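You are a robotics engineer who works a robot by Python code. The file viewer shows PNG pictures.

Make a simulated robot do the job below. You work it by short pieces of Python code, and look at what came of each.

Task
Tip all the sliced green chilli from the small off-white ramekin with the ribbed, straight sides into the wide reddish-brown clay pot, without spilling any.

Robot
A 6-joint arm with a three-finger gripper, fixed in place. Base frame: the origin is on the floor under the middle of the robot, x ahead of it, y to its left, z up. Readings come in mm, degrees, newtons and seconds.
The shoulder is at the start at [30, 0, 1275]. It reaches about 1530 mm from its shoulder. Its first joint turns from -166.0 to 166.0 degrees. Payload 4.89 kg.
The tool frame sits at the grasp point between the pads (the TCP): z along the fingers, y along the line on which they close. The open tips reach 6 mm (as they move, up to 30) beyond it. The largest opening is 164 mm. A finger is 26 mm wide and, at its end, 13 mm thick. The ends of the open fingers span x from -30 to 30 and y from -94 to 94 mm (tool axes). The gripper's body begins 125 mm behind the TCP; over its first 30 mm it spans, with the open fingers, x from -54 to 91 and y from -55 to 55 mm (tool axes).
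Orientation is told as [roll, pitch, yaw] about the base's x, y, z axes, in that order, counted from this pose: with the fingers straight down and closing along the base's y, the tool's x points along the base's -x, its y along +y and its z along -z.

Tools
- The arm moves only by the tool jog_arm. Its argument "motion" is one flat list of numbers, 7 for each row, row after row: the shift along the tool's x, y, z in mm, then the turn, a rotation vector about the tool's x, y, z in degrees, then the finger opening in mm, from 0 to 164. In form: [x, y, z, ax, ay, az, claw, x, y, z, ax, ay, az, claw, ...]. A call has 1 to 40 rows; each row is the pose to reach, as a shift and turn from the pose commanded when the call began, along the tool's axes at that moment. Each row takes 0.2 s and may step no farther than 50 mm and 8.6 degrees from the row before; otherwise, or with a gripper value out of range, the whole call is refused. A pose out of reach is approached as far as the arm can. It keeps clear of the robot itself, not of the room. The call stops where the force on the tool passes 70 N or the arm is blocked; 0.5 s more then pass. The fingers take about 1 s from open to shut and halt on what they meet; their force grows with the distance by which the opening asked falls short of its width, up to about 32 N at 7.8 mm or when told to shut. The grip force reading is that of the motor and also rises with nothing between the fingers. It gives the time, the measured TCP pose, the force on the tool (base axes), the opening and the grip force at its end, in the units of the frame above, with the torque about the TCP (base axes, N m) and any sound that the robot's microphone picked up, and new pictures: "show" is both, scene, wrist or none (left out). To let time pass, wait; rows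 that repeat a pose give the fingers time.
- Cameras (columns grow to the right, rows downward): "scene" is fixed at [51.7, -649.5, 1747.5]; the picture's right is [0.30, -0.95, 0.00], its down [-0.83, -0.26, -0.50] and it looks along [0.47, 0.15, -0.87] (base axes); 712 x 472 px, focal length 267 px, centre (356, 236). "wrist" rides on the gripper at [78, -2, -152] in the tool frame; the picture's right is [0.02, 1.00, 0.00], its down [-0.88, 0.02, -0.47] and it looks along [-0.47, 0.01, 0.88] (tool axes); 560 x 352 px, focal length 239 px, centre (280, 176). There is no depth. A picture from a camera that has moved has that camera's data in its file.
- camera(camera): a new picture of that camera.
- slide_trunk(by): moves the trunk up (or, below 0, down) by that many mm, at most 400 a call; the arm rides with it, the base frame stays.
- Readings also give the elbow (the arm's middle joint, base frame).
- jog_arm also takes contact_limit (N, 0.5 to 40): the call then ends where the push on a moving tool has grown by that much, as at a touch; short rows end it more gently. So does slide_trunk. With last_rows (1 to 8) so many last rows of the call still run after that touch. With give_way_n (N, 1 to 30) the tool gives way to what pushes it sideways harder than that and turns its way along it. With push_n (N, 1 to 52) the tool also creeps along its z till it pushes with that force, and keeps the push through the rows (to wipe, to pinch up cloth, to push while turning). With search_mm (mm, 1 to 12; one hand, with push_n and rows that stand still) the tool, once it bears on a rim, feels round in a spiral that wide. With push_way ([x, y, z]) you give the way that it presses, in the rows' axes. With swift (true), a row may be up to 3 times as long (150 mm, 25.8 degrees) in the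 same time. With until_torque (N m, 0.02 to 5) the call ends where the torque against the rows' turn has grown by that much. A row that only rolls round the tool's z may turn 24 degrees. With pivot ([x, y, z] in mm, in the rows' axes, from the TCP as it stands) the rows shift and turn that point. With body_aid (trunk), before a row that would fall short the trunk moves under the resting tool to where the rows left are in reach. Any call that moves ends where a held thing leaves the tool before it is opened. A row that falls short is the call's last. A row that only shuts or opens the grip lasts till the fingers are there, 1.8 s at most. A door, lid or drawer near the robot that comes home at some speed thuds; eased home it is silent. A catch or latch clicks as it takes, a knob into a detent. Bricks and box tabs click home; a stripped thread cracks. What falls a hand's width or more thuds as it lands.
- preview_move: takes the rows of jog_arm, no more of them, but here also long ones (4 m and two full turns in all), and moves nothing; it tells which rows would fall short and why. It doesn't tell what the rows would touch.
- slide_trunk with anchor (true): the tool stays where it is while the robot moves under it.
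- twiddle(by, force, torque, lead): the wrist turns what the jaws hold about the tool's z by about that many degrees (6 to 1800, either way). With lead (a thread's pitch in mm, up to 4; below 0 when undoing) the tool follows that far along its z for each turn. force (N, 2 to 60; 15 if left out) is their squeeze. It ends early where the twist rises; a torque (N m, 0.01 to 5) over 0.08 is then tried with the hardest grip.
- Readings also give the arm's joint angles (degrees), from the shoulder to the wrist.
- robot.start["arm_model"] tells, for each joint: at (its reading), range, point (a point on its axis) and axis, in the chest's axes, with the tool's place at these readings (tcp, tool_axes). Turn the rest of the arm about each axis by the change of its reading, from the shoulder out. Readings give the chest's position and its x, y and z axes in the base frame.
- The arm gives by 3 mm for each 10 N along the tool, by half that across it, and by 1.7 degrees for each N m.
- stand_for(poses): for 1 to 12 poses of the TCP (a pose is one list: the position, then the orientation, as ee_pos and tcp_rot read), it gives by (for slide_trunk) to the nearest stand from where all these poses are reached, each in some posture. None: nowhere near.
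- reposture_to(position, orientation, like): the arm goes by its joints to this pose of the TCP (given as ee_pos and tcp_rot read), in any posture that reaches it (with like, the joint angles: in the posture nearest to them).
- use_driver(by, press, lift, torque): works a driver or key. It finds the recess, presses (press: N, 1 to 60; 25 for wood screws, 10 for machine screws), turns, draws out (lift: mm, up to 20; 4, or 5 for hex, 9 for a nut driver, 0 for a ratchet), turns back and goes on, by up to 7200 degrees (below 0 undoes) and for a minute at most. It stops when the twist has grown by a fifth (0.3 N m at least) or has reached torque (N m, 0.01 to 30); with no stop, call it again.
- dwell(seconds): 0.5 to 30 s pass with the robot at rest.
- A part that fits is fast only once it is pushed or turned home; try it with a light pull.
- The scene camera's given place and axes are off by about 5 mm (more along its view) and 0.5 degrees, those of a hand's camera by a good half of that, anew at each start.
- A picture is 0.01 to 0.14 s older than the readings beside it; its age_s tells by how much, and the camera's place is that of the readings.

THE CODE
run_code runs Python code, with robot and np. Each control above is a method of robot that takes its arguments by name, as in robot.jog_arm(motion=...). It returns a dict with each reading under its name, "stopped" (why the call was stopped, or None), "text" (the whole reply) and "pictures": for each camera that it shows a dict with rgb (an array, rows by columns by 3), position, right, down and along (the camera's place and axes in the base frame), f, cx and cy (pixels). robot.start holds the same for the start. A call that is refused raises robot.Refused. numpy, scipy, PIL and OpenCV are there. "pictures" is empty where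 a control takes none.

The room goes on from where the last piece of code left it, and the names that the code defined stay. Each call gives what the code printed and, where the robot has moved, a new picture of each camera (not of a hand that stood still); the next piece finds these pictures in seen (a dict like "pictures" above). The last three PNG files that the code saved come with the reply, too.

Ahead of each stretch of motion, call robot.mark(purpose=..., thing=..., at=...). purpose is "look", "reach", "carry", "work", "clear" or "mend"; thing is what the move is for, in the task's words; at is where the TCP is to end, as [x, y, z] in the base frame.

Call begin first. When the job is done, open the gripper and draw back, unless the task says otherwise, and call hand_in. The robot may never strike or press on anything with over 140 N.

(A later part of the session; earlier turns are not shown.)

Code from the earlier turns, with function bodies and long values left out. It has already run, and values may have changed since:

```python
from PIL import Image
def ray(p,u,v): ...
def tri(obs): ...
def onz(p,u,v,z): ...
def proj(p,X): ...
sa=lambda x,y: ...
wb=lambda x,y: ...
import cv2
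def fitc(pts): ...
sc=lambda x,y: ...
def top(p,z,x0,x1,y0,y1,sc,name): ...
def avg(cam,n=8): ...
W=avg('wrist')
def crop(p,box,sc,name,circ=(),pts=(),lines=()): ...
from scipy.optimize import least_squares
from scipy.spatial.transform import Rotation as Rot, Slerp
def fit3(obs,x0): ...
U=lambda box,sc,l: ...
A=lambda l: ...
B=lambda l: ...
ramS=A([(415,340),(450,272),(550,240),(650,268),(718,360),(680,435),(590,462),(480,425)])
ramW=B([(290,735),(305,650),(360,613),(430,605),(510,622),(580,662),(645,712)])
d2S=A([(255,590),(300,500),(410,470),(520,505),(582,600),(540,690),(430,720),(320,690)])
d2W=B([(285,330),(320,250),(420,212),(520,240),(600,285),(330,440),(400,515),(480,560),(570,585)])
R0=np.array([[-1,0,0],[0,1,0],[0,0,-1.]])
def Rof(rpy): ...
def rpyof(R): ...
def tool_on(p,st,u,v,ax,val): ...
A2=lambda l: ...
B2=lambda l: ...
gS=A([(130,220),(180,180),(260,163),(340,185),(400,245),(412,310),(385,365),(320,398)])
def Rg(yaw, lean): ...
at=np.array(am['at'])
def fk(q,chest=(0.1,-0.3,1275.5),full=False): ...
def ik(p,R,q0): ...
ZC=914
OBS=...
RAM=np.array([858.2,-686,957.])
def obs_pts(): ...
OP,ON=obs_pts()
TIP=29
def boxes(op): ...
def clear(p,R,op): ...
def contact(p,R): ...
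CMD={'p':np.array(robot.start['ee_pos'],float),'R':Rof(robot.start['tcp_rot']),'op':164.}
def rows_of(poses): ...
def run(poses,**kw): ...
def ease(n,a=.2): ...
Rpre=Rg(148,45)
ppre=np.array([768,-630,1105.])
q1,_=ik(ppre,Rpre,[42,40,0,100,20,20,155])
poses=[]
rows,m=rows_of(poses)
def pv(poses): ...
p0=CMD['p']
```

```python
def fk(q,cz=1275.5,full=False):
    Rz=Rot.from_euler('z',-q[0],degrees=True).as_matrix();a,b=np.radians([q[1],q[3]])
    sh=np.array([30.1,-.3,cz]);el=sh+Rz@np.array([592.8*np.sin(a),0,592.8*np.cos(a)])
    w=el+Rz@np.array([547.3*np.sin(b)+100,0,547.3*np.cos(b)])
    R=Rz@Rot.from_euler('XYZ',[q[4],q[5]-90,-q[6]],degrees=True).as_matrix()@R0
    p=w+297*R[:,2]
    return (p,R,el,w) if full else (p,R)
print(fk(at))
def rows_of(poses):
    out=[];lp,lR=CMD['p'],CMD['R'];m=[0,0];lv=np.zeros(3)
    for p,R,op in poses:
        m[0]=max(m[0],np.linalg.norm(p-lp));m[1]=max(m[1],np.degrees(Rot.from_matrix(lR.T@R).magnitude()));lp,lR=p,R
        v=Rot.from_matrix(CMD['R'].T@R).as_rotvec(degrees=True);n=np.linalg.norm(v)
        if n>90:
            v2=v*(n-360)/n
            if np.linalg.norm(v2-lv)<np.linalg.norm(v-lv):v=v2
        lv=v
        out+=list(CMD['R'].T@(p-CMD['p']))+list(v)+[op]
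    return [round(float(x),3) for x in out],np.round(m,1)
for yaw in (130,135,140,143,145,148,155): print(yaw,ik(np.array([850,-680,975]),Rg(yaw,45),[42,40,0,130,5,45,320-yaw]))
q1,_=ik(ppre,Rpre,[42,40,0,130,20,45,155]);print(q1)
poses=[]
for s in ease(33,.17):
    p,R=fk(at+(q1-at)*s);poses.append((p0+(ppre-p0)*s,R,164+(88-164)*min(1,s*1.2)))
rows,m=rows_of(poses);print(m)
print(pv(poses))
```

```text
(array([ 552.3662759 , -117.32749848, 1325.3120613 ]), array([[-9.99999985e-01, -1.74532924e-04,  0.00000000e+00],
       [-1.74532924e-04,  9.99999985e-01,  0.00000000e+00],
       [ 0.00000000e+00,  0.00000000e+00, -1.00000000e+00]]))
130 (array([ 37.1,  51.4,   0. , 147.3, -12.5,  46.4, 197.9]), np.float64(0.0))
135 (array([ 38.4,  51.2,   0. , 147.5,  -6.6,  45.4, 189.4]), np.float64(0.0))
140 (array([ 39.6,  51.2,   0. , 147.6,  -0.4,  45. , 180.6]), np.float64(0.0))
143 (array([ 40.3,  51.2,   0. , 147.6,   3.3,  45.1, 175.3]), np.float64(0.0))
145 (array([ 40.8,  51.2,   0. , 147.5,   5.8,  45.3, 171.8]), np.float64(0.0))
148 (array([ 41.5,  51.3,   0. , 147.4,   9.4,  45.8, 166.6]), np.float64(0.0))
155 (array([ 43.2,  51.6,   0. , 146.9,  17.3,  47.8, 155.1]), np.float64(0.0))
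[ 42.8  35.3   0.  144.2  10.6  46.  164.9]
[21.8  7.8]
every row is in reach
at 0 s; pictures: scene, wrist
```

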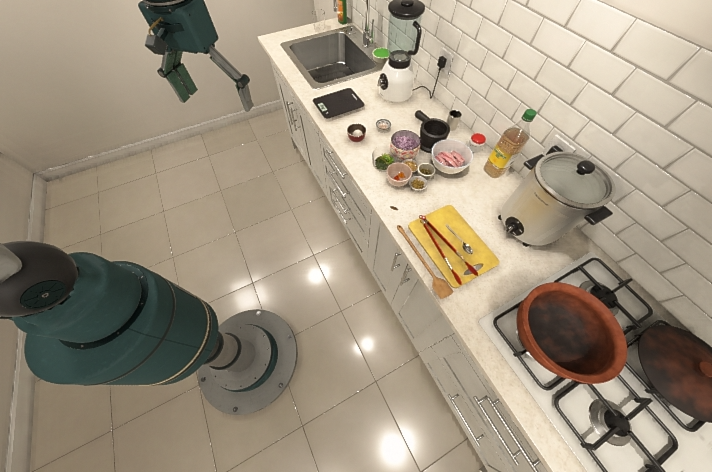

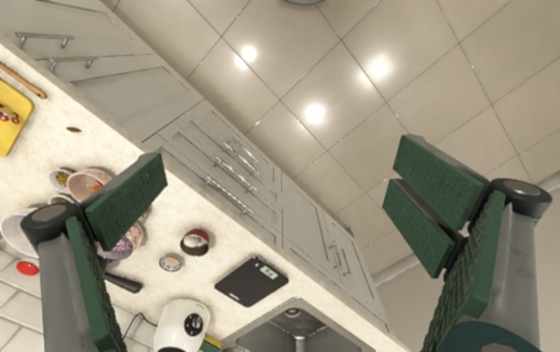

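```python
for yaw in (132,135,146,149,152,156):
    out=[]
    for lean in (30,38,45,52):
        R=Rg(yaw,lean);u=np.array([np.cos(np.radians(yaw)),np.sin(np.radians(yaw)),0]);b=(0,)
        for cx in range(-10,11,2):
            for cz in range(8,27,1):
                p=RAM-[0,0,2]-R@[cx,0,cz];mg=min(13-abs(cx),TIP-cz)
                if mg<=b[0]:continue
                cl=clear(p,R,80)
                if cl[0]>3:b=(mg,cx,cz,str(cl[1]))
        out.append((lean,b))
    print(yaw,out)
POT=np.array([345,-1128,1050.])
for Bd in (30,45,60,75):
    q=[55,60,0,120,60,70,90]
    for lean in (45,0,-45,-75,-100):
        q,c=ik(POT+[0,0,80],Rg(Bd+180,lean),q);print(Bd,lean,q,c,fk(q,full=True)[3].round())
```

```text
132 [(30, (3, -10, 8, 'd2')), (38, (3, -10, 8, 'd2')), (45, (0,)), (52, (0,))]
135 [(30, (5, -8, 21, 'd2')), (38, (3, -10, 8, 'ging')), (45, (3, -10, 8, 'd2')), (52, (3, -10, 8, 'd2'))]
146 [(30, (7, -6, 21, 'ging')), (38, (7, -6, 21, 'ging')), (45, (7, -6, 22, 'ging')), (52, (7, -6, 22, 'ging'))]
149 [(30, (7, -4, 22, 'ging')), (38, (7, -4, 22, 'ging')), (45, (7, -6, 21, 'ging')), (52, (7, -6, 22, 'ging'))]
152 [(30, (6, -2, 23, 'ging')), (38, (5, -2, 24, 'ging')), (45, (6, -6, 23, 'meat')), (52, (7, -6, 20, 'ging'))]
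156 [(30, (5, 0, 24, 'ging')), (38, (4, 0, 25, 'ging')), (45, (4, -8, 25, 'meat')), (52, (7, -6, 21, 'meat'))]
30 45 [ 83.8  86.8   0.   86.8  42.5 106.5  72.6] 0.67 [  164. -1231.  1339.]
30 0 [ 74.4  64.2   0.  101.2   0.   90.   75.6] 0.0 [  345. -1128.  1427.]
30 -45 [ 64.1  63.1   0.  111.8 -44.9  87.1  87.1] 0.0 [  527. -1023.  1340.]
30 -75 [ 60.2  70.2   0.  119.5 -75.   89.8  89.9] 0.0 [ 594. -984. 1207.]
30 -100 [  59.9   79.1    0.   124.3 -100.    90.1   90. ] 0.0 [ 599. -982. 1079.]
45 45 [ 82.9  86.5   0.   86.5  38.5 111.1  61.3] 660.2 [  183. -1229.  1345.]
45 0 [74.4 99.6  0.  62.7  0.  90.  60.6] 0.0 [  345. -1128.  1428.]
45 -45 [ 64.7 115.1   0.   54.7 -43.3  76.2  75.8] 0.0 [ 493. -980. 1340.]
45 -75 [ 60.8 125.1   0.   60.2 -74.4  74.8  85.8] 0.0 [ 547. -926. 1207.]
45 -100 [  60.5  131.2    0.    69.3 -100.4   74.8   92.8] 0.0 [ 551. -921. 1078.]
60 45 [ 81.5  86.1   0.   86.1  32.3 115.1  48.6] 2270.12 [  213. -1224.  1353.]
60 0 [ 74.4  64.2   0.  101.2  -0.   90.   45.6] 0.0 [  345. -1128.  1427.]
60 -45 [ 66.1  52.9   0.  122.4 -39.   65.4  62.8] 0.0 [ 449. -946. 1340.]
60 -75 [ 62.5  57.8   0.  134.6 -72.4  58.8  80.6] 0.0 [ 488. -880. 1207.]
60 -100 [  62.2   67.2    0.   141.3 -101.8   58.4   96.2] 0.0 [ 491. -875. 1078.]
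75 45 [ 79.6  85.6   0.   85.6  23.8 118.4  34.2] 4259.38 [  253. -1217.  1363.]
75 0 [74.4 99.6  0.  62.7 -0.  90.  30.6] 0.0 [  345. -1128.  1428.]
75 -45 [ 68.2 122.1   0.   46.  -30.9  55.5  46.6] 0.0 [ 400. -925. 1341.]
75 -75 [ 65.4 135.3   0.   49.9 -67.2  41.9  72.6] 0.0 [ 420. -851. 1207.]
75 -100 [  65.2  142.8    0.    59.8 -105.4   40.8  101.8] 0.0 [ 421. -846. 1079.]
at 0 s; pictures: none, as the robot has not moved
```

```python
ppre=np.array([785,-640,1085.])
q1,_=ik(ppre,Rpre,[42,40,0,130,20,45,155])
poses=[]
for s in ease(33,.17):
    p,R=fk(at+(q1-at)*s);poses.append((p0+(ppre-p0)*s,R,164+(84-164)*min(1,s*1.2)))
poses[-1]=(ppre,Rpre,84.)
t=pv(poses);print(t)
assert t.startswith('every')
robot.mark(purpose='reach',thing='small off-white ramekin with sliced green chilli',at=ppre.tolist())
r1=run(poses)
W1=avg('wrist');S1=avg('scene')
crop(W1,(160,20,400,260),5,'a.png',circ=[(858.2,-686,957,33.7)]+list(OBS.values()))
```

```text
every row is in reach
time_s: 7.0
ee_pos: [783.8, -639.1, 1083.6]
tcp_rot: [-0.3, 45.0, 147.9]
wrist_force: [-0.9, -1.3, 0.1]
wrist_torque: [0.01, -0.02, 0.05]
opening: 83.7
grip_force: 0.0
joint angles: [42.6, 38.2, 0.0, 144.7, 10.7, 46.0, 165.1]
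elbow: [300.4, -248.1, 1741.6]
joints allow a turn about the tool's z of: [0.0, -330.0]
trunk travel left (down, up): [-322.0, 68.0]
chest position: [-0.0, -0.6, 1274.5]
chest axes: [[1.0, 0.0, 0.0001], [0.0, 1.0, 0.0003], [-0.0001, -0.0003, 1.0]]
cmd [ 785. -640. 1085.] [  0.  45. 148.]
at 7 s; pictures: scene, wrist, a.png
```

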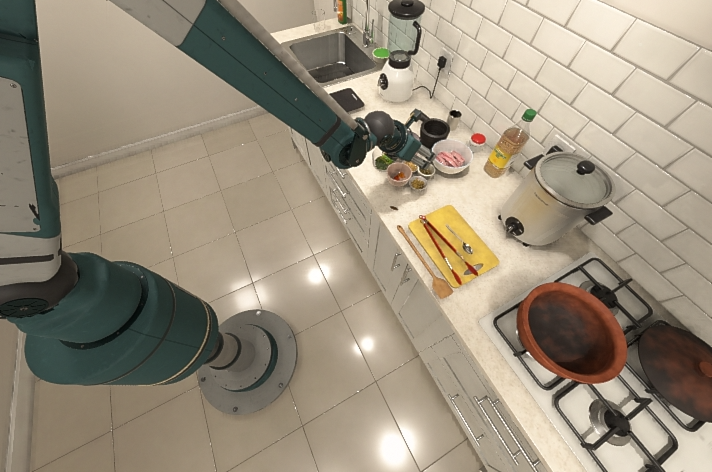

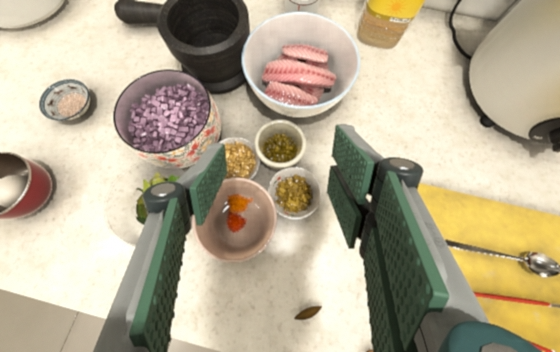

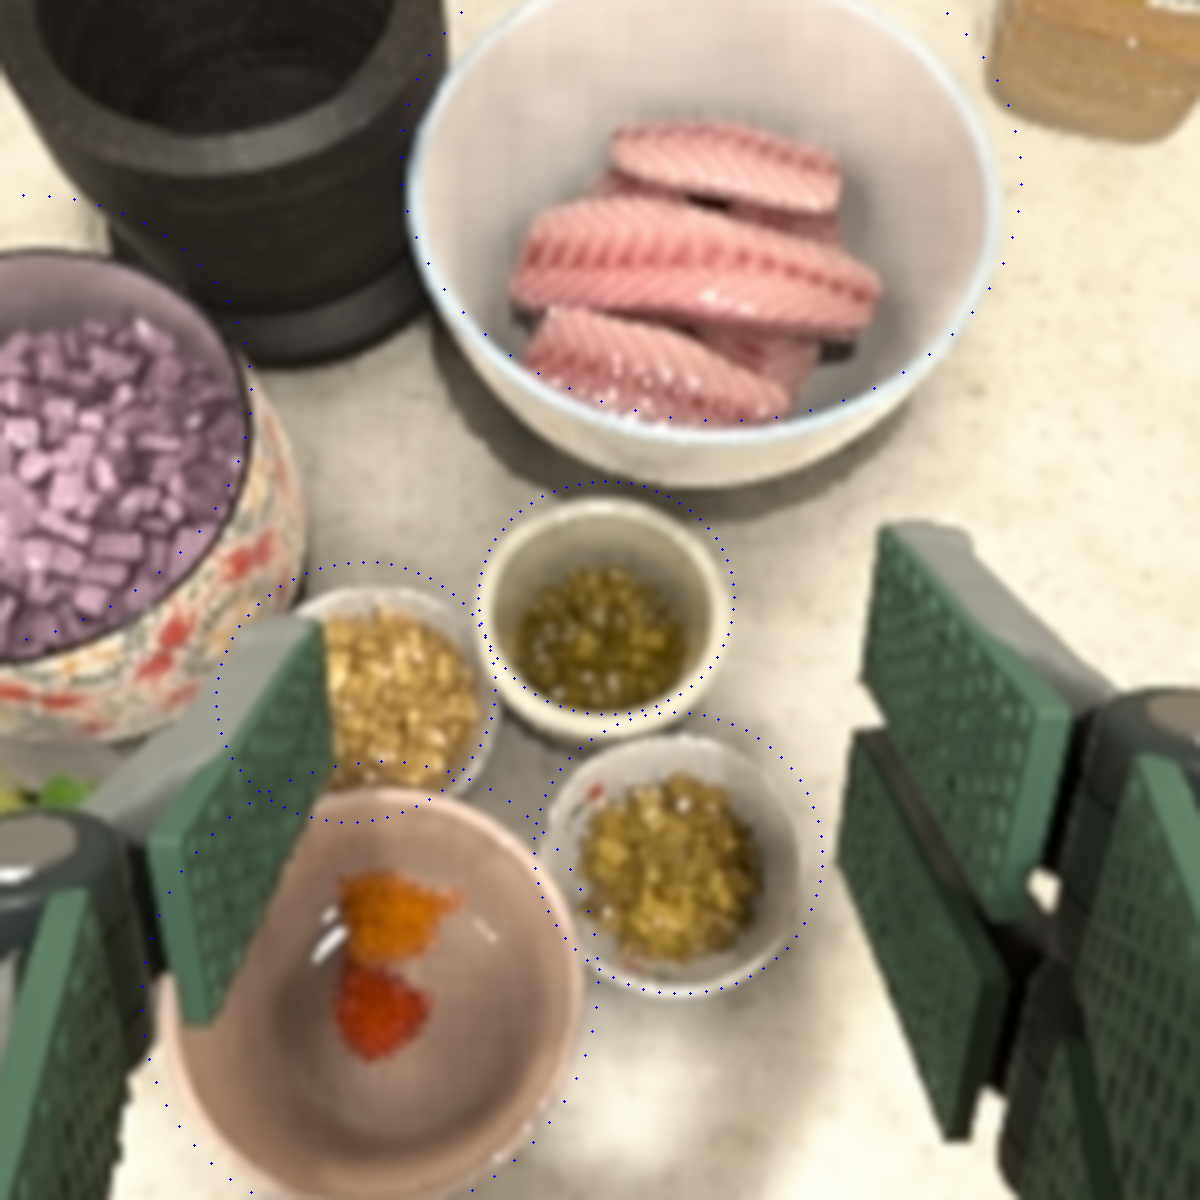

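```python
crop(W1,(205,105,335,225),9,'a.png')
crop(W1,(175,115,385,255),6,'b.png')
crop(W,(70,125,500,295),3,'c.png')
print({k:v for k,v in W1.items() if k!='rgb'})
```

```text
{'position': array([ 743. , -610.8, 1245.2]), 'right': array([-0.5158, -0.8566,  0.0111]), 'down': array([-0.8222,  0.4913, -0.2873]), 'along': array([ 0.2407, -0.1573, -0.9578]), 'f': 239.3, 'cx': 280.0, 'cy': 176.0, 'age_s': 0.03}
at 7 s; pictures: a.png, b.png, c.png
```

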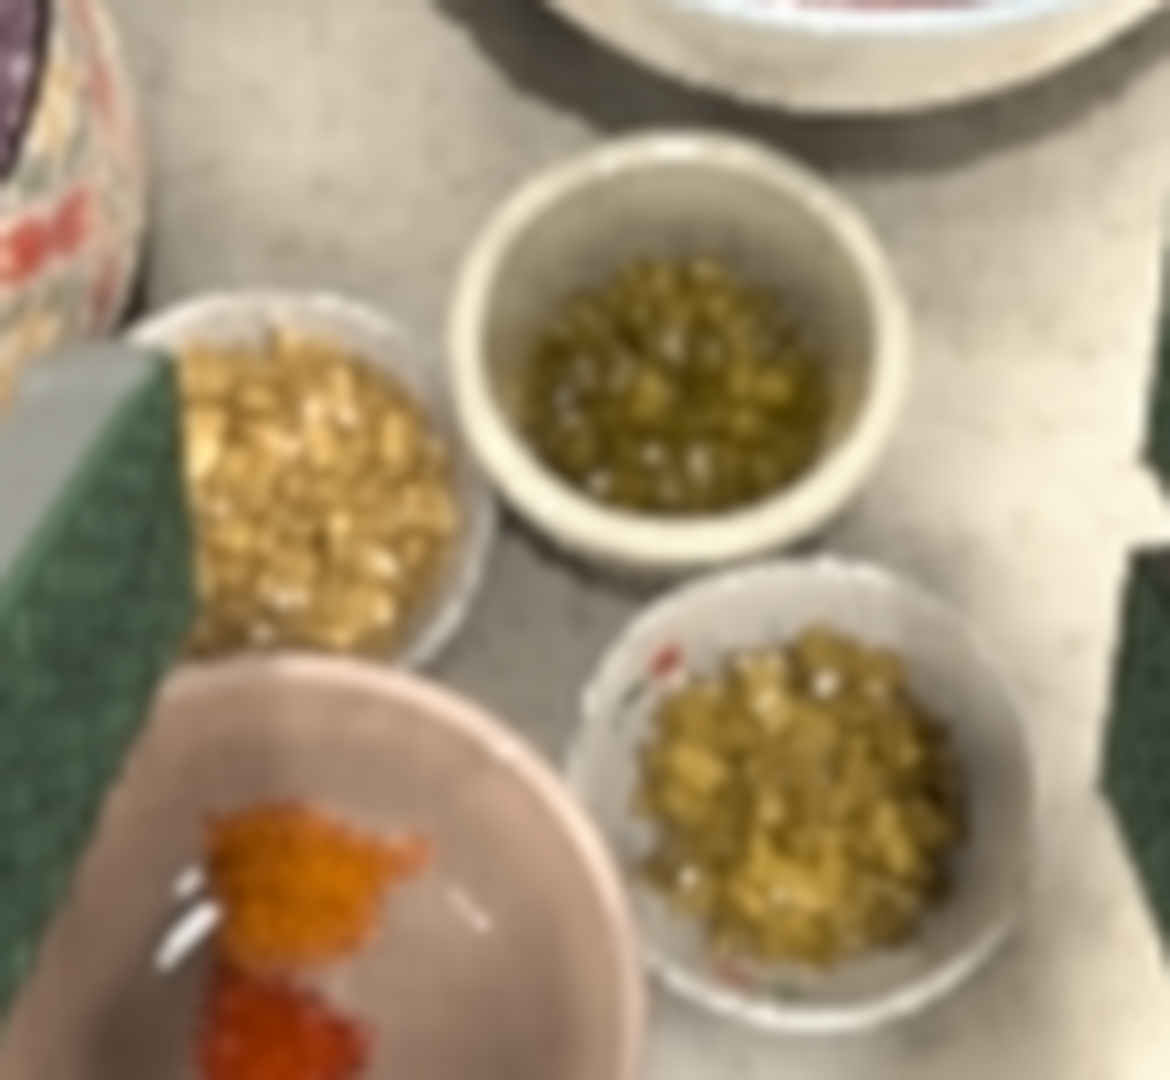

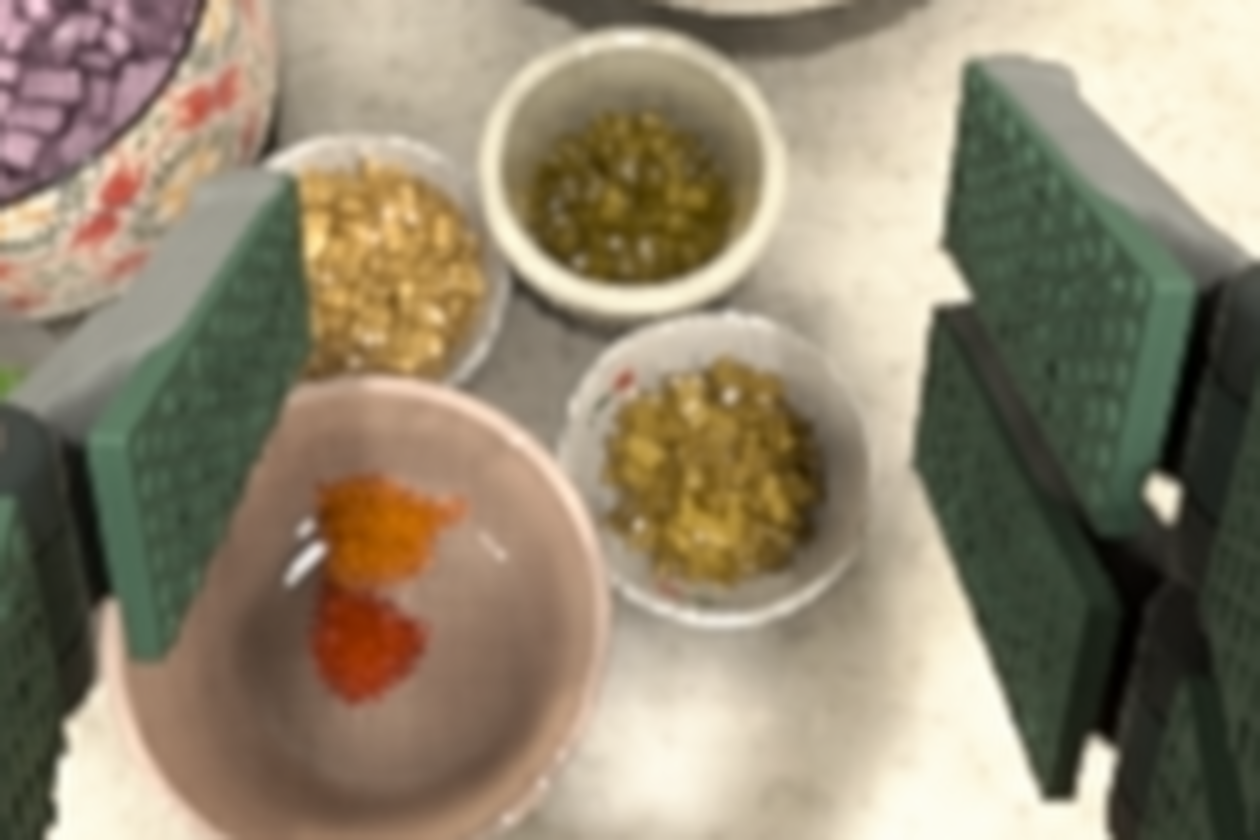

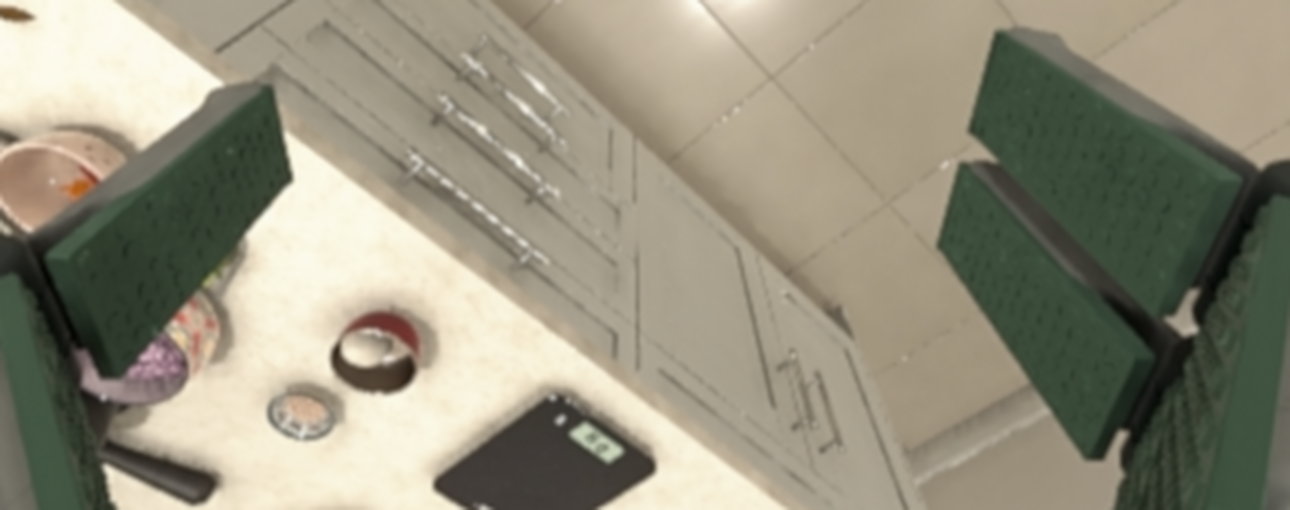

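```python
F84={'s':[(296,178),(311,355),(126,438),(165,655)],'d':[(966,65),(944,245),(936,310),(916,465),(1156,285),(1108,530),(1088,600),(1044,797)]}
F164={'s':[(271,85),(291,180),(68,262),(123,372)],'d':[(997,32),(970,131),(961,165),(938,247),(1227,180),(1165,312),(1141,355),(1088,457)]}
for F,p,st,box,sc_,h in ((F84,W1,r1,(175,115),6,41.9),(F164,W,robot.start,(70,125),3,81.8)):
    for k,sg in (('s',-1),('d',1)):
        print(k,[tool_on(p,st,*uv,1,sg*h)[[0,2]].tolist() for uv in U(box,sc_,F[k])])
C=lambda l:(W1,U((205,105),9,l));C2=lambda l:(W1,U((160,20),5,l))
ramC=C([(468,340),(500,235),(580,168),(675,146),(780,172),(860,245),(890,340),(862,435),(785,500),(680,527),(570,500),(495,430)])
d2C=C([(572,780),(600,680),(690,592),(815,562),(930,598),(1005,680),(1032,800),(1000,915),(920,995),(810,1026),(700,995),(655,960)])
gC=C([(135,340),(200,303),(280,292),(370,315),(430,365),(492,520),(475,595),(425,660)])
mC=C2([(412,200),(440,95),(510,10),(900,30),(970,115),(995,220),(960,320),(860,405),(700,437),(560,402),(455,315)])
pC=C2([(330,793),(400,790),(490,825),(560,905),(583,1000),(560,1095),(490,1170),(250,1175),(190,1100),(167,1010)])
mS=A2([(672,430),(700,350),(780,300),(880,295),(990,345),(1060,420),(1072,480),(1020,555),(920,582),(800,560),(710,500)]);mW=B2([(320,300),(220,292),(100,320),(25,400),(18,500),(60,595),(160,690),(300,770),(450,815)])
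pS=A2([(218,610),(250,550),(330,522),(420,550),(470,620),(440,690),(350,718),(260,685)]);pW=B([(555,430),(590,330),(700,272),(800,268),(900,292),(1000,340),(585,545),(660,635),(740,695)])
for n,s_,w_,c_,x0 in (('ram',ramS,ramW,ramC,[856,-687,960,33]),('d2',d2S,d2W,d2C,[790,-668,946,36]),('g',gS,None,gC,[875,-617,942,36]),('meat',mS,mW,mC,[938,-766,993,79]),('pink',pS,pW,pC,[798,-587,972,50])):
    print(n,'S+C',fit3([s_,c_],x0),'W+C',fit3([w_,c_],x0) if w_ else None)
```

```text
s [[16.5, 13.3], [-7.1, 12.4], [19.2, -51.5], [-3.2, -51.0]]
d [[25.9, 34.2], [0.9, 33.0], [-8.9, 32.5], [-34.2, 31.9], [29.2, -40.6], [5.2, -41.6], [-3.6, -40.5], [-29.2, -40.0]]
s [[12.3, -1.0], [-12.2, -1.8], [12.4, -67.6], [-10.6, -66.2]]
d [[27.4, 3.2], [2.7, 3.1], [-6.6, 2.9], [-31.4, 3.0], [29.5, -66.2], [6.3, -66.5], [-3.0, -65.9], [-27.8, -65.2]]
ram S+C (array([ 854.2, -682.3,  960.1,   30.4]), 0.64) W+C (array([ 853.9, -682.2,  959.8,   30.5]), 0.51)
d2 S+C (array([ 790.5, -665.1,  944.5,   33.5]), 0.61) W+C (array([ 789.9, -664.6,  946.6,   33.4]), 0.58)
g S+C (array([ 864. , -617.5,  952.9,   33.7]), 0.36) W+C None
meat S+C (array([ 936.3, -762.6,  987.6,   77.5]), 1.11) W+C (array([ 919.3, -749.3, 1009.3,   70.8]), 0.73)
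pink S+C (array([ 794.3, -587.1,  977.1,   46.1]), 0.68) W+C (array([ 794.7, -586.8,  973.5,   46.7]), 0.55)
at 7 s; pictures: none, as the robot has not moved
```

```python
def adj(p,d):
    M=np.array([p['right'],p['down'],p['along']]).T
    u_,_,v_=np.linalg.svd(M);M=u_@v_
    M2=M@Rot.from_rotvec(np.radians(d[3:6])).as_matrix()
    q=dict(p);q['position']=np.array(p['position'])+M@d[:3];q['right'],q['down'],q['along']=M2.T;return q
def circres(p,uvs,c):
    uvs=np.asarray(uvs);d=p['along']+np.outer((uvs[:,0]-p['cx'])/p['f'],p['right'])+np.outer((uvs[:,1]-p['cy'])/p['f'],p['down'])
    X=p['position']+d*((c[2]-p['position'][2])/d[:,2])[:,None];t=np.arctan2(X[:,1]-c[1],X[:,0]-c[0])
    f=lambda t:proj(p,np.c_[c[0]+c[3]*np.cos(t),c[1]+c[3]*np.sin(t),np.full(len(t),c[2])])
    q=f(t);e=f(t+1e-3)-q;e/=np.linalg.norm(e,axis=1)[:,None]
    return e[:,0]*(uvs[:,1]-q[:,1])-e[:,1]*(uvs[:,0]-q[:,0])
CIRC={'ram':[[ramS,ramW,ramC],[854,-682,960,31]],'d2':[[d2S,d2W,d2C],[790,-665,945,34]],'ging':[[gS,gC],[865,-617,950,34]],'meat':[[mS,mW,mC],[936,-762,990,78]],'pink':[[pS,pW,pC],[795,-587,975,47]]}
FOBS=[(F84,W1,r1,(175,115),6,41.9),(F164,W,robot.start,(70,125),3,81.8)]
PTS={}
def bundle(verbose=True):
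    names=list(CIRC);pn=list(PTS)
    x0=np.r_[np.zeros(12),25,2,68,12,17,np.concatenate([CIRC[n][1] for n in names]),np.concatenate([tri(PTS[n])[0] for n in pn]) if pn else []]
    def f(x):
        cache={}
        def cam(p):
            if id(p) not in cache:cache[id(p)]=adj(p,x[6:12] if p['f']>260 else x[:6])
            return cache[id(p)]
        r=[x[:3]/3,x[3:6]/.3,x[6:9]/np.array([5,5,8]),x[9:12]/.5,[(x[15]-12)/.5,(x[16]-17)/.5]]
        for i,(F,p,st,box,sc_,h) in enumerate(FOBS):
            t=x[12+i];L,w,o=x[14:17];R=Rof(st['tcp_rot'])
            M=[(w,-h,t),(-w,-h,t),(w,-h,t-L),(-w,-h,t-L)]+[(a,h,z) for z in (t,t-L) for a in (o+w,o-w,-o+w,-o-w)]
            r.append(((proj(cam(p),np.array(M)@R.T+st['ee_pos'])-U(box,sc_,F['s']+F['d']))/.7).ravel())
        for i,n in enumerate(names):
            for p,uv in CIRC[n][0]: r.append(circres(cam(p),uv,x[17+4*i:21+4*i])/.5)
        k=17+4*len(names)
        for i,n in enumerate(pn):
            for p,u,v in PTS[n]: r.append((proj(cam(p),x[k+3*i:k+3*i+3])-[u,v])/.6)
        return np.concatenate(r)
    s=least_squares(f,x0,loss='soft_l1');x=s.x;sd=np.sqrt(np.diag(np.linalg.inv(s.jac.T@s.jac)))
    out={n:x[17+4*i:21+4*i] for i,n in enumerate(names)};k=17+4*len(names)
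    if verbose:
        print('rms',np.sqrt((s.fun**2).mean()).round(2),'wrist',x[:6].round(2),sd[:6].round(2),'scene',x[6:12].round(2),'fing',x[12:17].round(1),sd[12:14].round(1))
        for i,n in enumerate(names):print(n,out[n].round(1),sd[17+4*i:21+4*i].round(1),[round(float(np.sqrt((circres(adj(p,x[6:12] if p['f']>260 else x[:6]),uv,out[n])**2).mean())),2) for p,uv in CIRC[n][0]])
        for i,n in enumerate(pn):print(n,x[k+3*i:k+3*i+3].round(1))
    return x,out
BX,BO=bundle()
```

```text
rms 1.39 wrist [-0.39  1.26  0.23  0.33  0.42  0.23] [0.28 1.47 2.39 0.15 0.06 0.13] scene [-3.08  0.95  0.17 -0.41  0.1   0.06] fing [24.  -0.7 65.5 12.1 16.5] [2.5 2.5]
ram [ 859.5 -688.3  944.2   32.1] [2.1 1.4 3.9 0.3] [0.27, 0.49, 0.24]
d2 [ 791.9 -669.2  932.1   34.9] [1.7 1.3 3.8 0.3] [0.27, 0.39, 0.37]
ging [ 871.9 -620.2  933.1   35.9] [2.5 1.3 5.  0.7] [0.39, 0.36]
meat [ 939.7 -768.7  980.8   79.3] [3.2 2.4 4.3 0.9] [0.31, 0.53, 0.39]
pink [ 796.8 -587.7  962.3   48.5] [1.7 0.8 3.5 0.4] [0.33, 0.06, 0.64]
at 7 s; pictures: none, as the robot has not moved
```

```python
def line(p1,R1,op1,n,a=.3):
    pa,Ra,oa=CMD['p'].copy(),CMD['R'].copy(),CMD['op'];sl=Slerp([0,1],Rot.from_matrix([Ra,R1]))
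    return [(pa+(np.array(p1)-pa)*s,sl(min(s,1)).as_matrix(),oa+(op1-oa)*s) for s in ease(n,a)]
p2=np.array([840,-674,1028.])
print(clear(p2,Rpre,84))
robot.mark(purpose='reach',thing='small off-white ramekin with sliced green chilli',at=p2.tolist())
r2=run(line(p2,Rpre,84,6))
W2=avg('wrist');S2=avg('scene')
crop(W2,(175,105,385,305),6,'a.png')
crop(W2,(0,0,560,352),2,'b.png')
crop(S2,(375,120,465,200),12,'c.png')
```

```text
(np.float64(32.98041793252383), np.str_('meat'))
time_s: 8.7
ee_pos: [841.7, -674.8, 1029.5]
tcp_rot: [-0.2, 45.0, 148.0]
wrist_force: [-0.2, -1.0, -0.1]
wrist_torque: [0.01, -0.02, -0.02]
opening: 83.7
grip_force: 0.0
joint angles: [41.7, 46.4, 0.0, 144.5, 9.9, 45.9, 166.2]
elbow: [352.4, -286.6, 1684.8]
joints allow a turn about the tool's z of: [0.0, -340.0]
trunk travel left (down, up): [-322.0, 68.0]
chest position: [-0.0, -0.2, 1274.5]
chest axes: [[1.0, 0.0, 0.0001], [0.0, 1.0, -0.0001], [-0.0001, 0.0001, 1.0]]
cmd [ 840. -674. 1028.] [  0.  45. 148.]
at 9 s; pictures: scene, wrist, a.png, b.png, c.png
```

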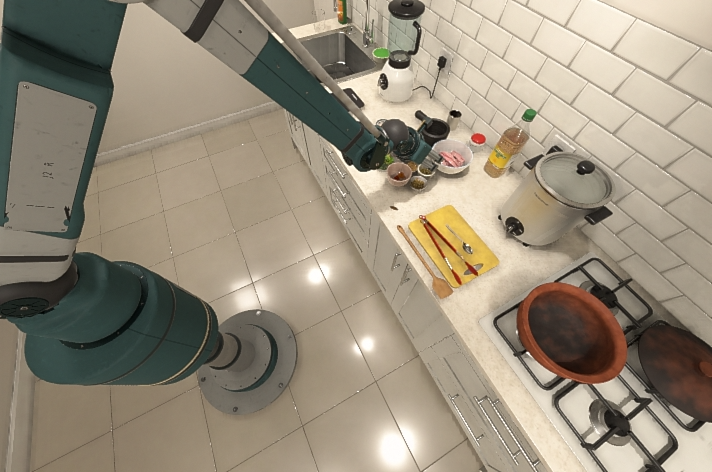

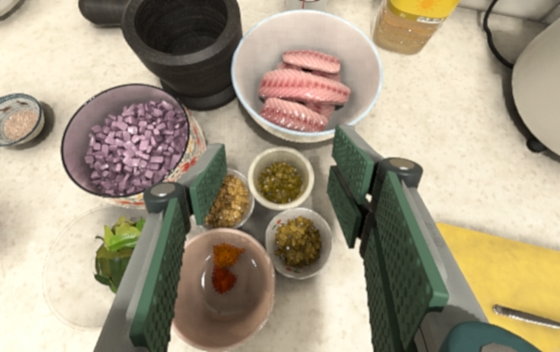

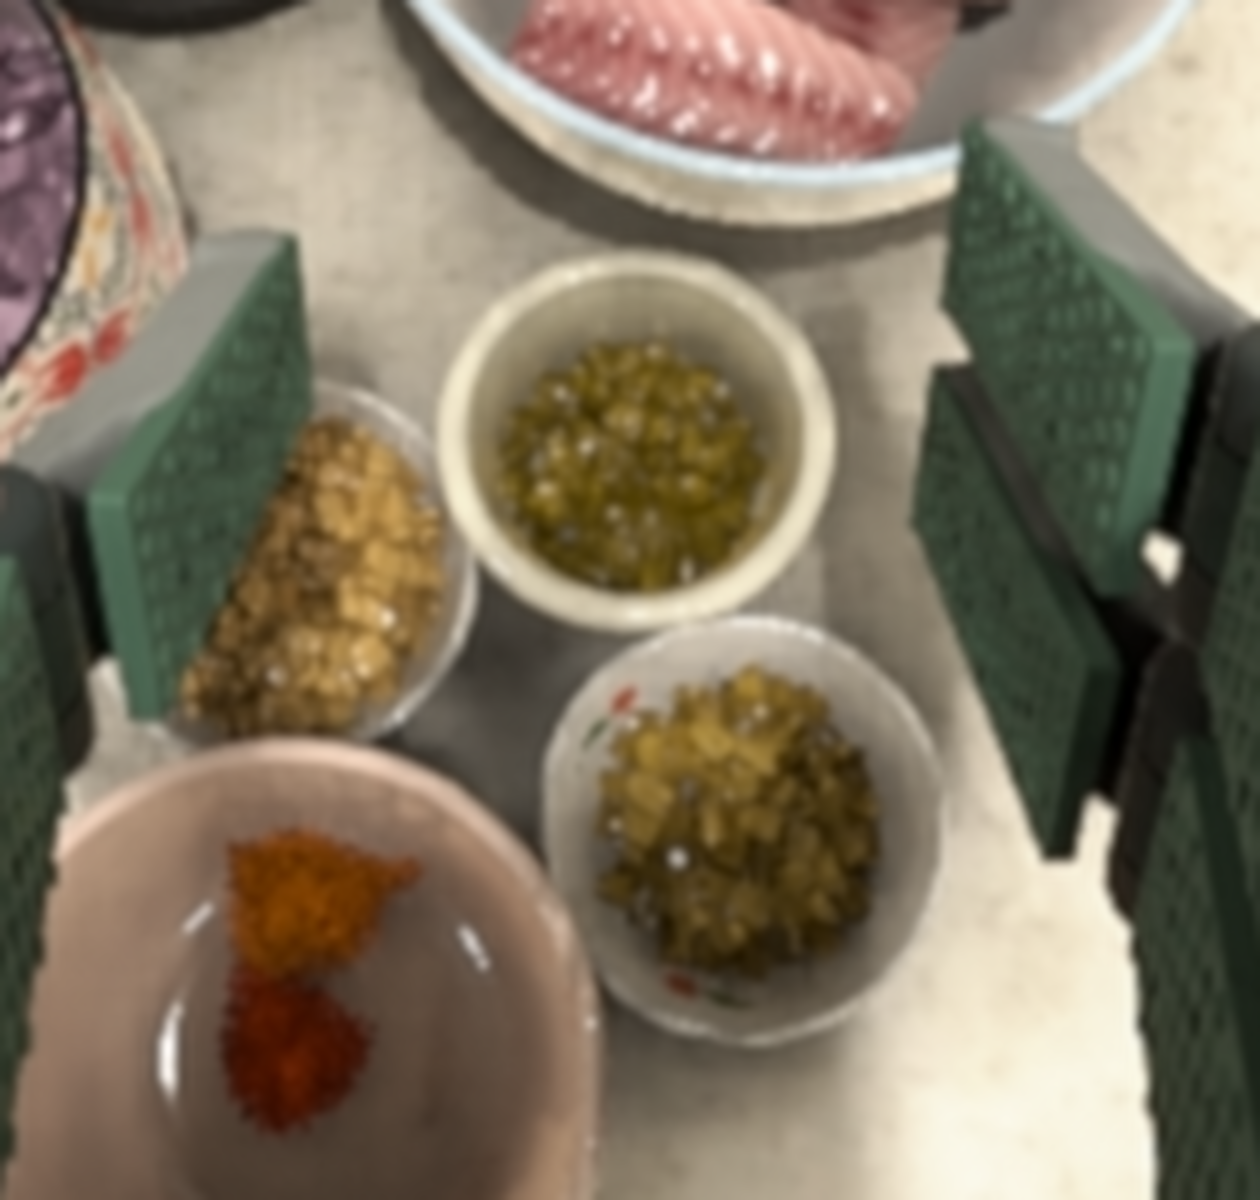

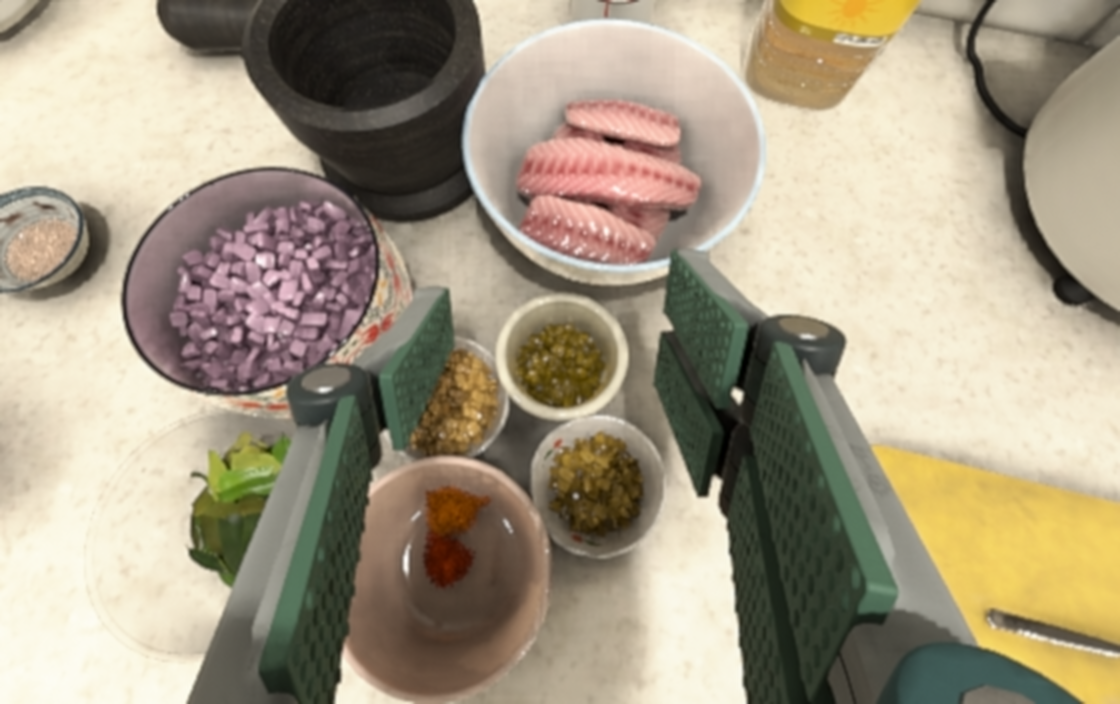

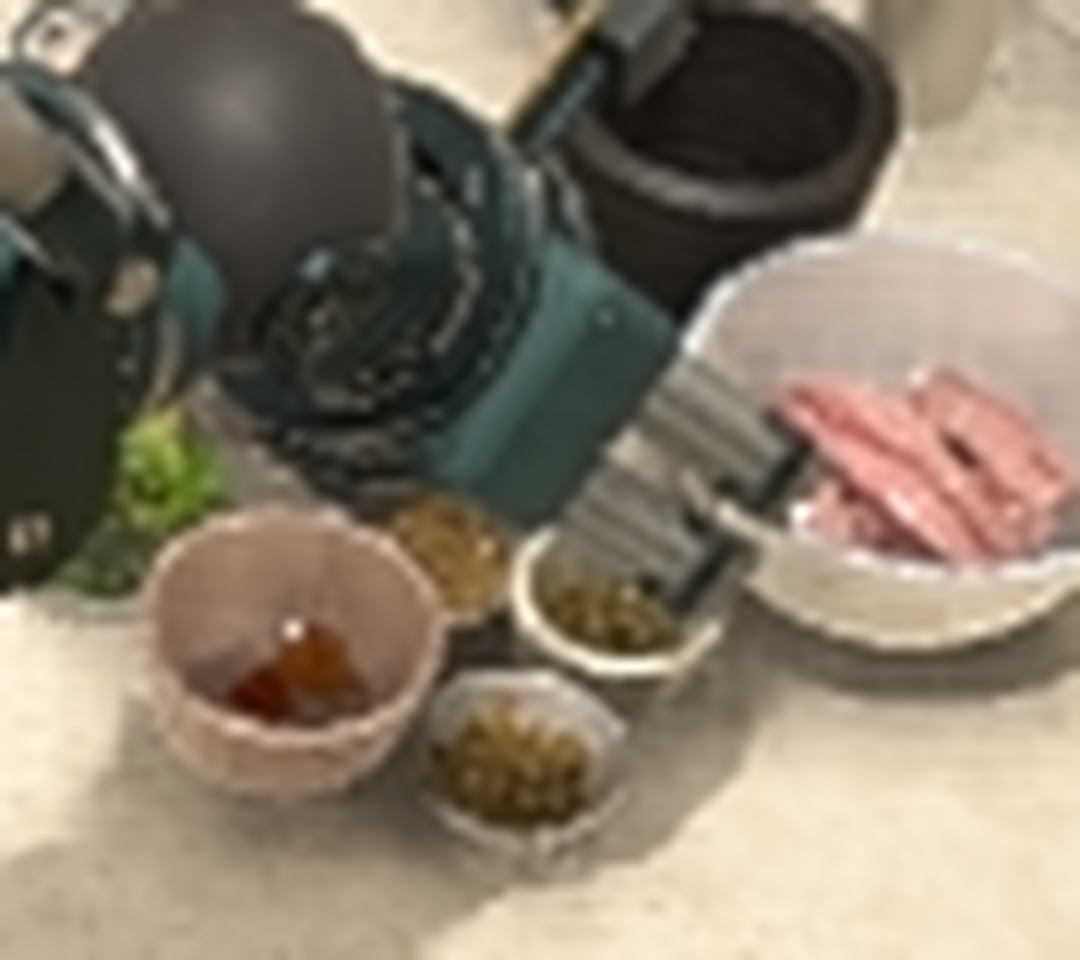

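```python
D=lambda l:(W2,U((175,105),6,l));D2=lambda l:(W2,U((0,0),2,l))
ramD=D([(455,435),(478,352),(545,290),(635,266),(725,288),(792,350),(818,440),(790,528),(720,588),(635,606),(545,582),(478,520)])
d2D=D([(543,810),(570,715),(645,640),(745,615),(845,645),(918,722),(943,820),(915,935),(840,1020),(740,1046),(650,1025),(603,985)])
gD=D([(320,378),(380,398),(430,438),(478,580),(462,650),(420,712),(385,738),(180,740),(150,722)])
mD=D2([(467,140),(485,78),(540,36),(615,22),(690,42),(742,88),(762,150),(745,210),(710,245),(610,268),(540,248),(487,203)])
pD=D([(65,820),(170,757),(300,736),(420,765),(520,845),(585,950),(603,1050),(590,1170)])
for n,o in (('ram',ramD),('d2',d2D),('ging',gD),('meat',mD),('pink',pD)):CIRC[n][0].append(o)
BX,BO=bundle()
# texture matches W1<->W2 through a plane warp
def warp_to(pa,pb,z):
    h,w=pb['rgb'].shape[:2];u,v=np.meshgrid(np.arange(w)+.5,np.arange(h)+.5)
    d=pb['along']+((u-pb['cx'])/pb['f'])[...,None]*pb['right']+((v-pb['cy'])/pb['f'])[...,None]*pb['down']
    X=pb['position']+d*((z-pb['position'][2])/d[...,2])[...,None];uv=(proj(pa,X)-.5).astype(np.float32)
    return cv2.remap(pa['rgb'].astype(np.float32),uv[...,0],uv[...,1],cv2.INTER_CUBIC)
def hp(a):
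    g=a.mean(2).astype(np.float32);return cv2.GaussianBlur(g,(0,0),.8)-cv2.GaussianBlur(g,(0,0),3)
for nm,d in (('raw',np.zeros(6)),('adj',BX[:6])):
    a,b=adj(W1,d),adj(W2,d);hb=hp(b['rgb']);zs=np.arange(890,935,1.);Hs=[hp(warp_to(a,b,z)) for z in zs]
    for box in [(400,70,490,140),(20,30,100,80),(450,150,500,200),(290,290,350,345),(215,120,240,140)]:
        sl=np.s_[box[1]:box[3],box[0]:box[2]];c=[np.corrcoef(H[sl].ravel(),hb[sl].ravel())[0,1] for H in Hs]
        print(nm,box,zs[np.argmax(c)],round(max(c),2))
```

```text
rms 1.52 wrist [-0.5   2.3  -2.44  0.27  0.47  0.51] [0.26 1.53 2.49 0.13 0.05 0.1 ] scene [-6.26  0.94 -3.86 -0.43  0.16  0.37] fing [21.5 -3.4 65.9 12.2 16.5] [2.6 2.6]
ram [ 857.  -688.3  945.9   32.2] [1.8 1.1 3.3 0.3] [0.26, 0.37, 0.64, 0.41]
d2 [ 789.6 -668.7  933.7   35.4] [1.5 1.1 3.2 0.3] [0.32, 0.37, 0.71, 0.71]
ging [ 871.3 -622.1  932.7   35.7] [2.1 0.9 4.3 0.5] [0.55, 0.81, 0.69]
meat [ 938.4 -770.5  981.1   79.8] [2.4 1.8 3.5 0.7] [0.37, 0.64, 0.65, 0.72]
pink [ 796.2 -587.1  963.2   49.2] [1.5 0.8 3.2 0.3] [0.31, 0.16, 0.99, 0.31]
raw (400, 70, 490, 140) 922.0 0.31
raw (20, 30, 100, 80) 901.0 0.89
raw (450, 150, 500, 200) 921.0 0.21
raw (290, 290, 350, 345) 910.0 0.4
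raw (215, 120, 240, 140) 890.0 0.66
adj (400, 70, 490, 140) 922.0 0.59
adj (20, 30, 100, 80) 907.0 0.92
adj (450, 150, 500, 200) 921.0 0.38
adj (290, 290, 350, 345) 912.0 0.58
adj (215, 120, 240, 140) 900.0 0.7
at 9 s; pictures: none, as the robot has not moved
```

```python
# automatic matches W2 -> W1 (plane-warped, LK)
def gray(a):return np.clip(a.mean(2),0,255).astype(np.uint8)
mask=np.full((352,560),255,np.uint8)
FM=[np.array([(80,352),(135,215),(138,180),(205,138),(232,140),(232,180),(205,232),(172,352)]),np.array([(328,118),(360,120),(428,158),(500,315),(560,335),(560,352),(362,352),(350,255),(320,195)])]
for m_ in FM:cv2.fillPoly(mask,[m_],0)
mask=cv2.erode(mask,np.ones((17,17),np.uint8),borderValue=0)
def matches(pa,pb,zs=(912,935,960,985),n=400,hw=6):
    hb=hp(pb['rgb']);Hs=[hp(warp_to(pa,pb,z)) for z in zs];out=[]
    cs=cv2.goodFeaturesToTrack(hb,n,.0005,9,mask=mask,blockSize=7)[:,0].astype(int)
    for u,v in cs:
        T=hb[v-hw:v+hw+1,u-hw:u+hw+1];best=(0,)
        for z,H in zip(zs,Hs):
            s=4
            if min(u,v)<hw+s or u>559-hw-s or v>351-hw-s:continue
            c=cv2.matchTemplate(H[v-hw-s:v+hw+s+1,u-hw-s:u+hw+s+1],T,cv2.TM_CCOEFF_NORMED);j,i=np.unravel_index(c.argmax(),c.shape)
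            if 0<i<2*s and 0<j<2*s and c[j,i]>best[0]:
                g=np.array([c[j,i+1]-c[j,i-1],c[j+1,i]-c[j-1,i]])/2;xy=(c[j+1,i+1]+c[j-1,i-1]-c[j+1,i-1]-c[j-1,i+1])/4
                Hh=np.array([[c[j,i+1]+c[j,i-1]-2*c[j,i],xy],[xy,c[j+1,i]+c[j-1,i]-2*c[j,i]]])
                if np.linalg.eigvalsh(Hh).max()>-.12:continue
                best=(c[j,i],z,np.array([u+i-s,v+j-s])-np.linalg.solve(Hh,g))
        if best[0]>.82:
            o,d=ray(pb,*(best[2]+.5));ua=proj(pa,o+d*(best[1]-o[2])/d[2])
            if 0<=ua[0]<560 and 0<=ua[1]<352 and mask[int(ua[1]),int(ua[0])]:out.append((*ua,u+.5,v+.5))
    return np.array(out)
M12=matches(W1,W2);print(len(M12))
im=cv2.resize(np.clip(W2['rgb'],0,255).astype(np.uint8),None,fx=2.4,fy=2.4)
for m_ in M12:
    X,e=tri([(W1,*m_[:2]),(W2,*m_[2:])]);r=proj(W2,X)-m_[2:]
    c=(m_[2:]*2.4).astype(int);cv2.line(im,tuple(c),tuple((c+r*30).astype(int)),(255,0,0),2);cv2.putText(im,str(int(X[2]-900)),tuple(c),0,.45,(0,0,255))
Image.fromarray(im).save('a.png')
for p,st in ((W,robot.start),(W1,r1),(W2,r2)):
    R=Rof(st['tcp_rot']);print((R.T@(p['position']-st['ee_pos'])).round(1),(R.T@p['right']).round(4),(R.T@p['along']).round(4))
    a,b=fk(st['joint angles']);print(a.round(1),rpyof(b).round(2))
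```

```text
107
[  77.5   -1.6 -151.9] [0.0242 0.9998 0.0014] [-0.4716  0.0101  0.8818]
[ 552.7 -117.1 1325.4] [0. 0. 0.]
[  79.2   -3.1 -149.3] [ 2.080e-02  9.998e-01 -2.000e-04] [-0.474   0.01    0.8805]
[ 785.1 -640.6 1084.8] [ -0.32  45.02 147.84]
[  77.4   -1.7 -150.8] [ 0.0218  0.9997 -0.0013] [-0.4732  0.0114  0.8809]
[ 841.3 -673.9 1028.6] [ -0.28  44.97 147.97]
at 9 s; pictures: a.png
```

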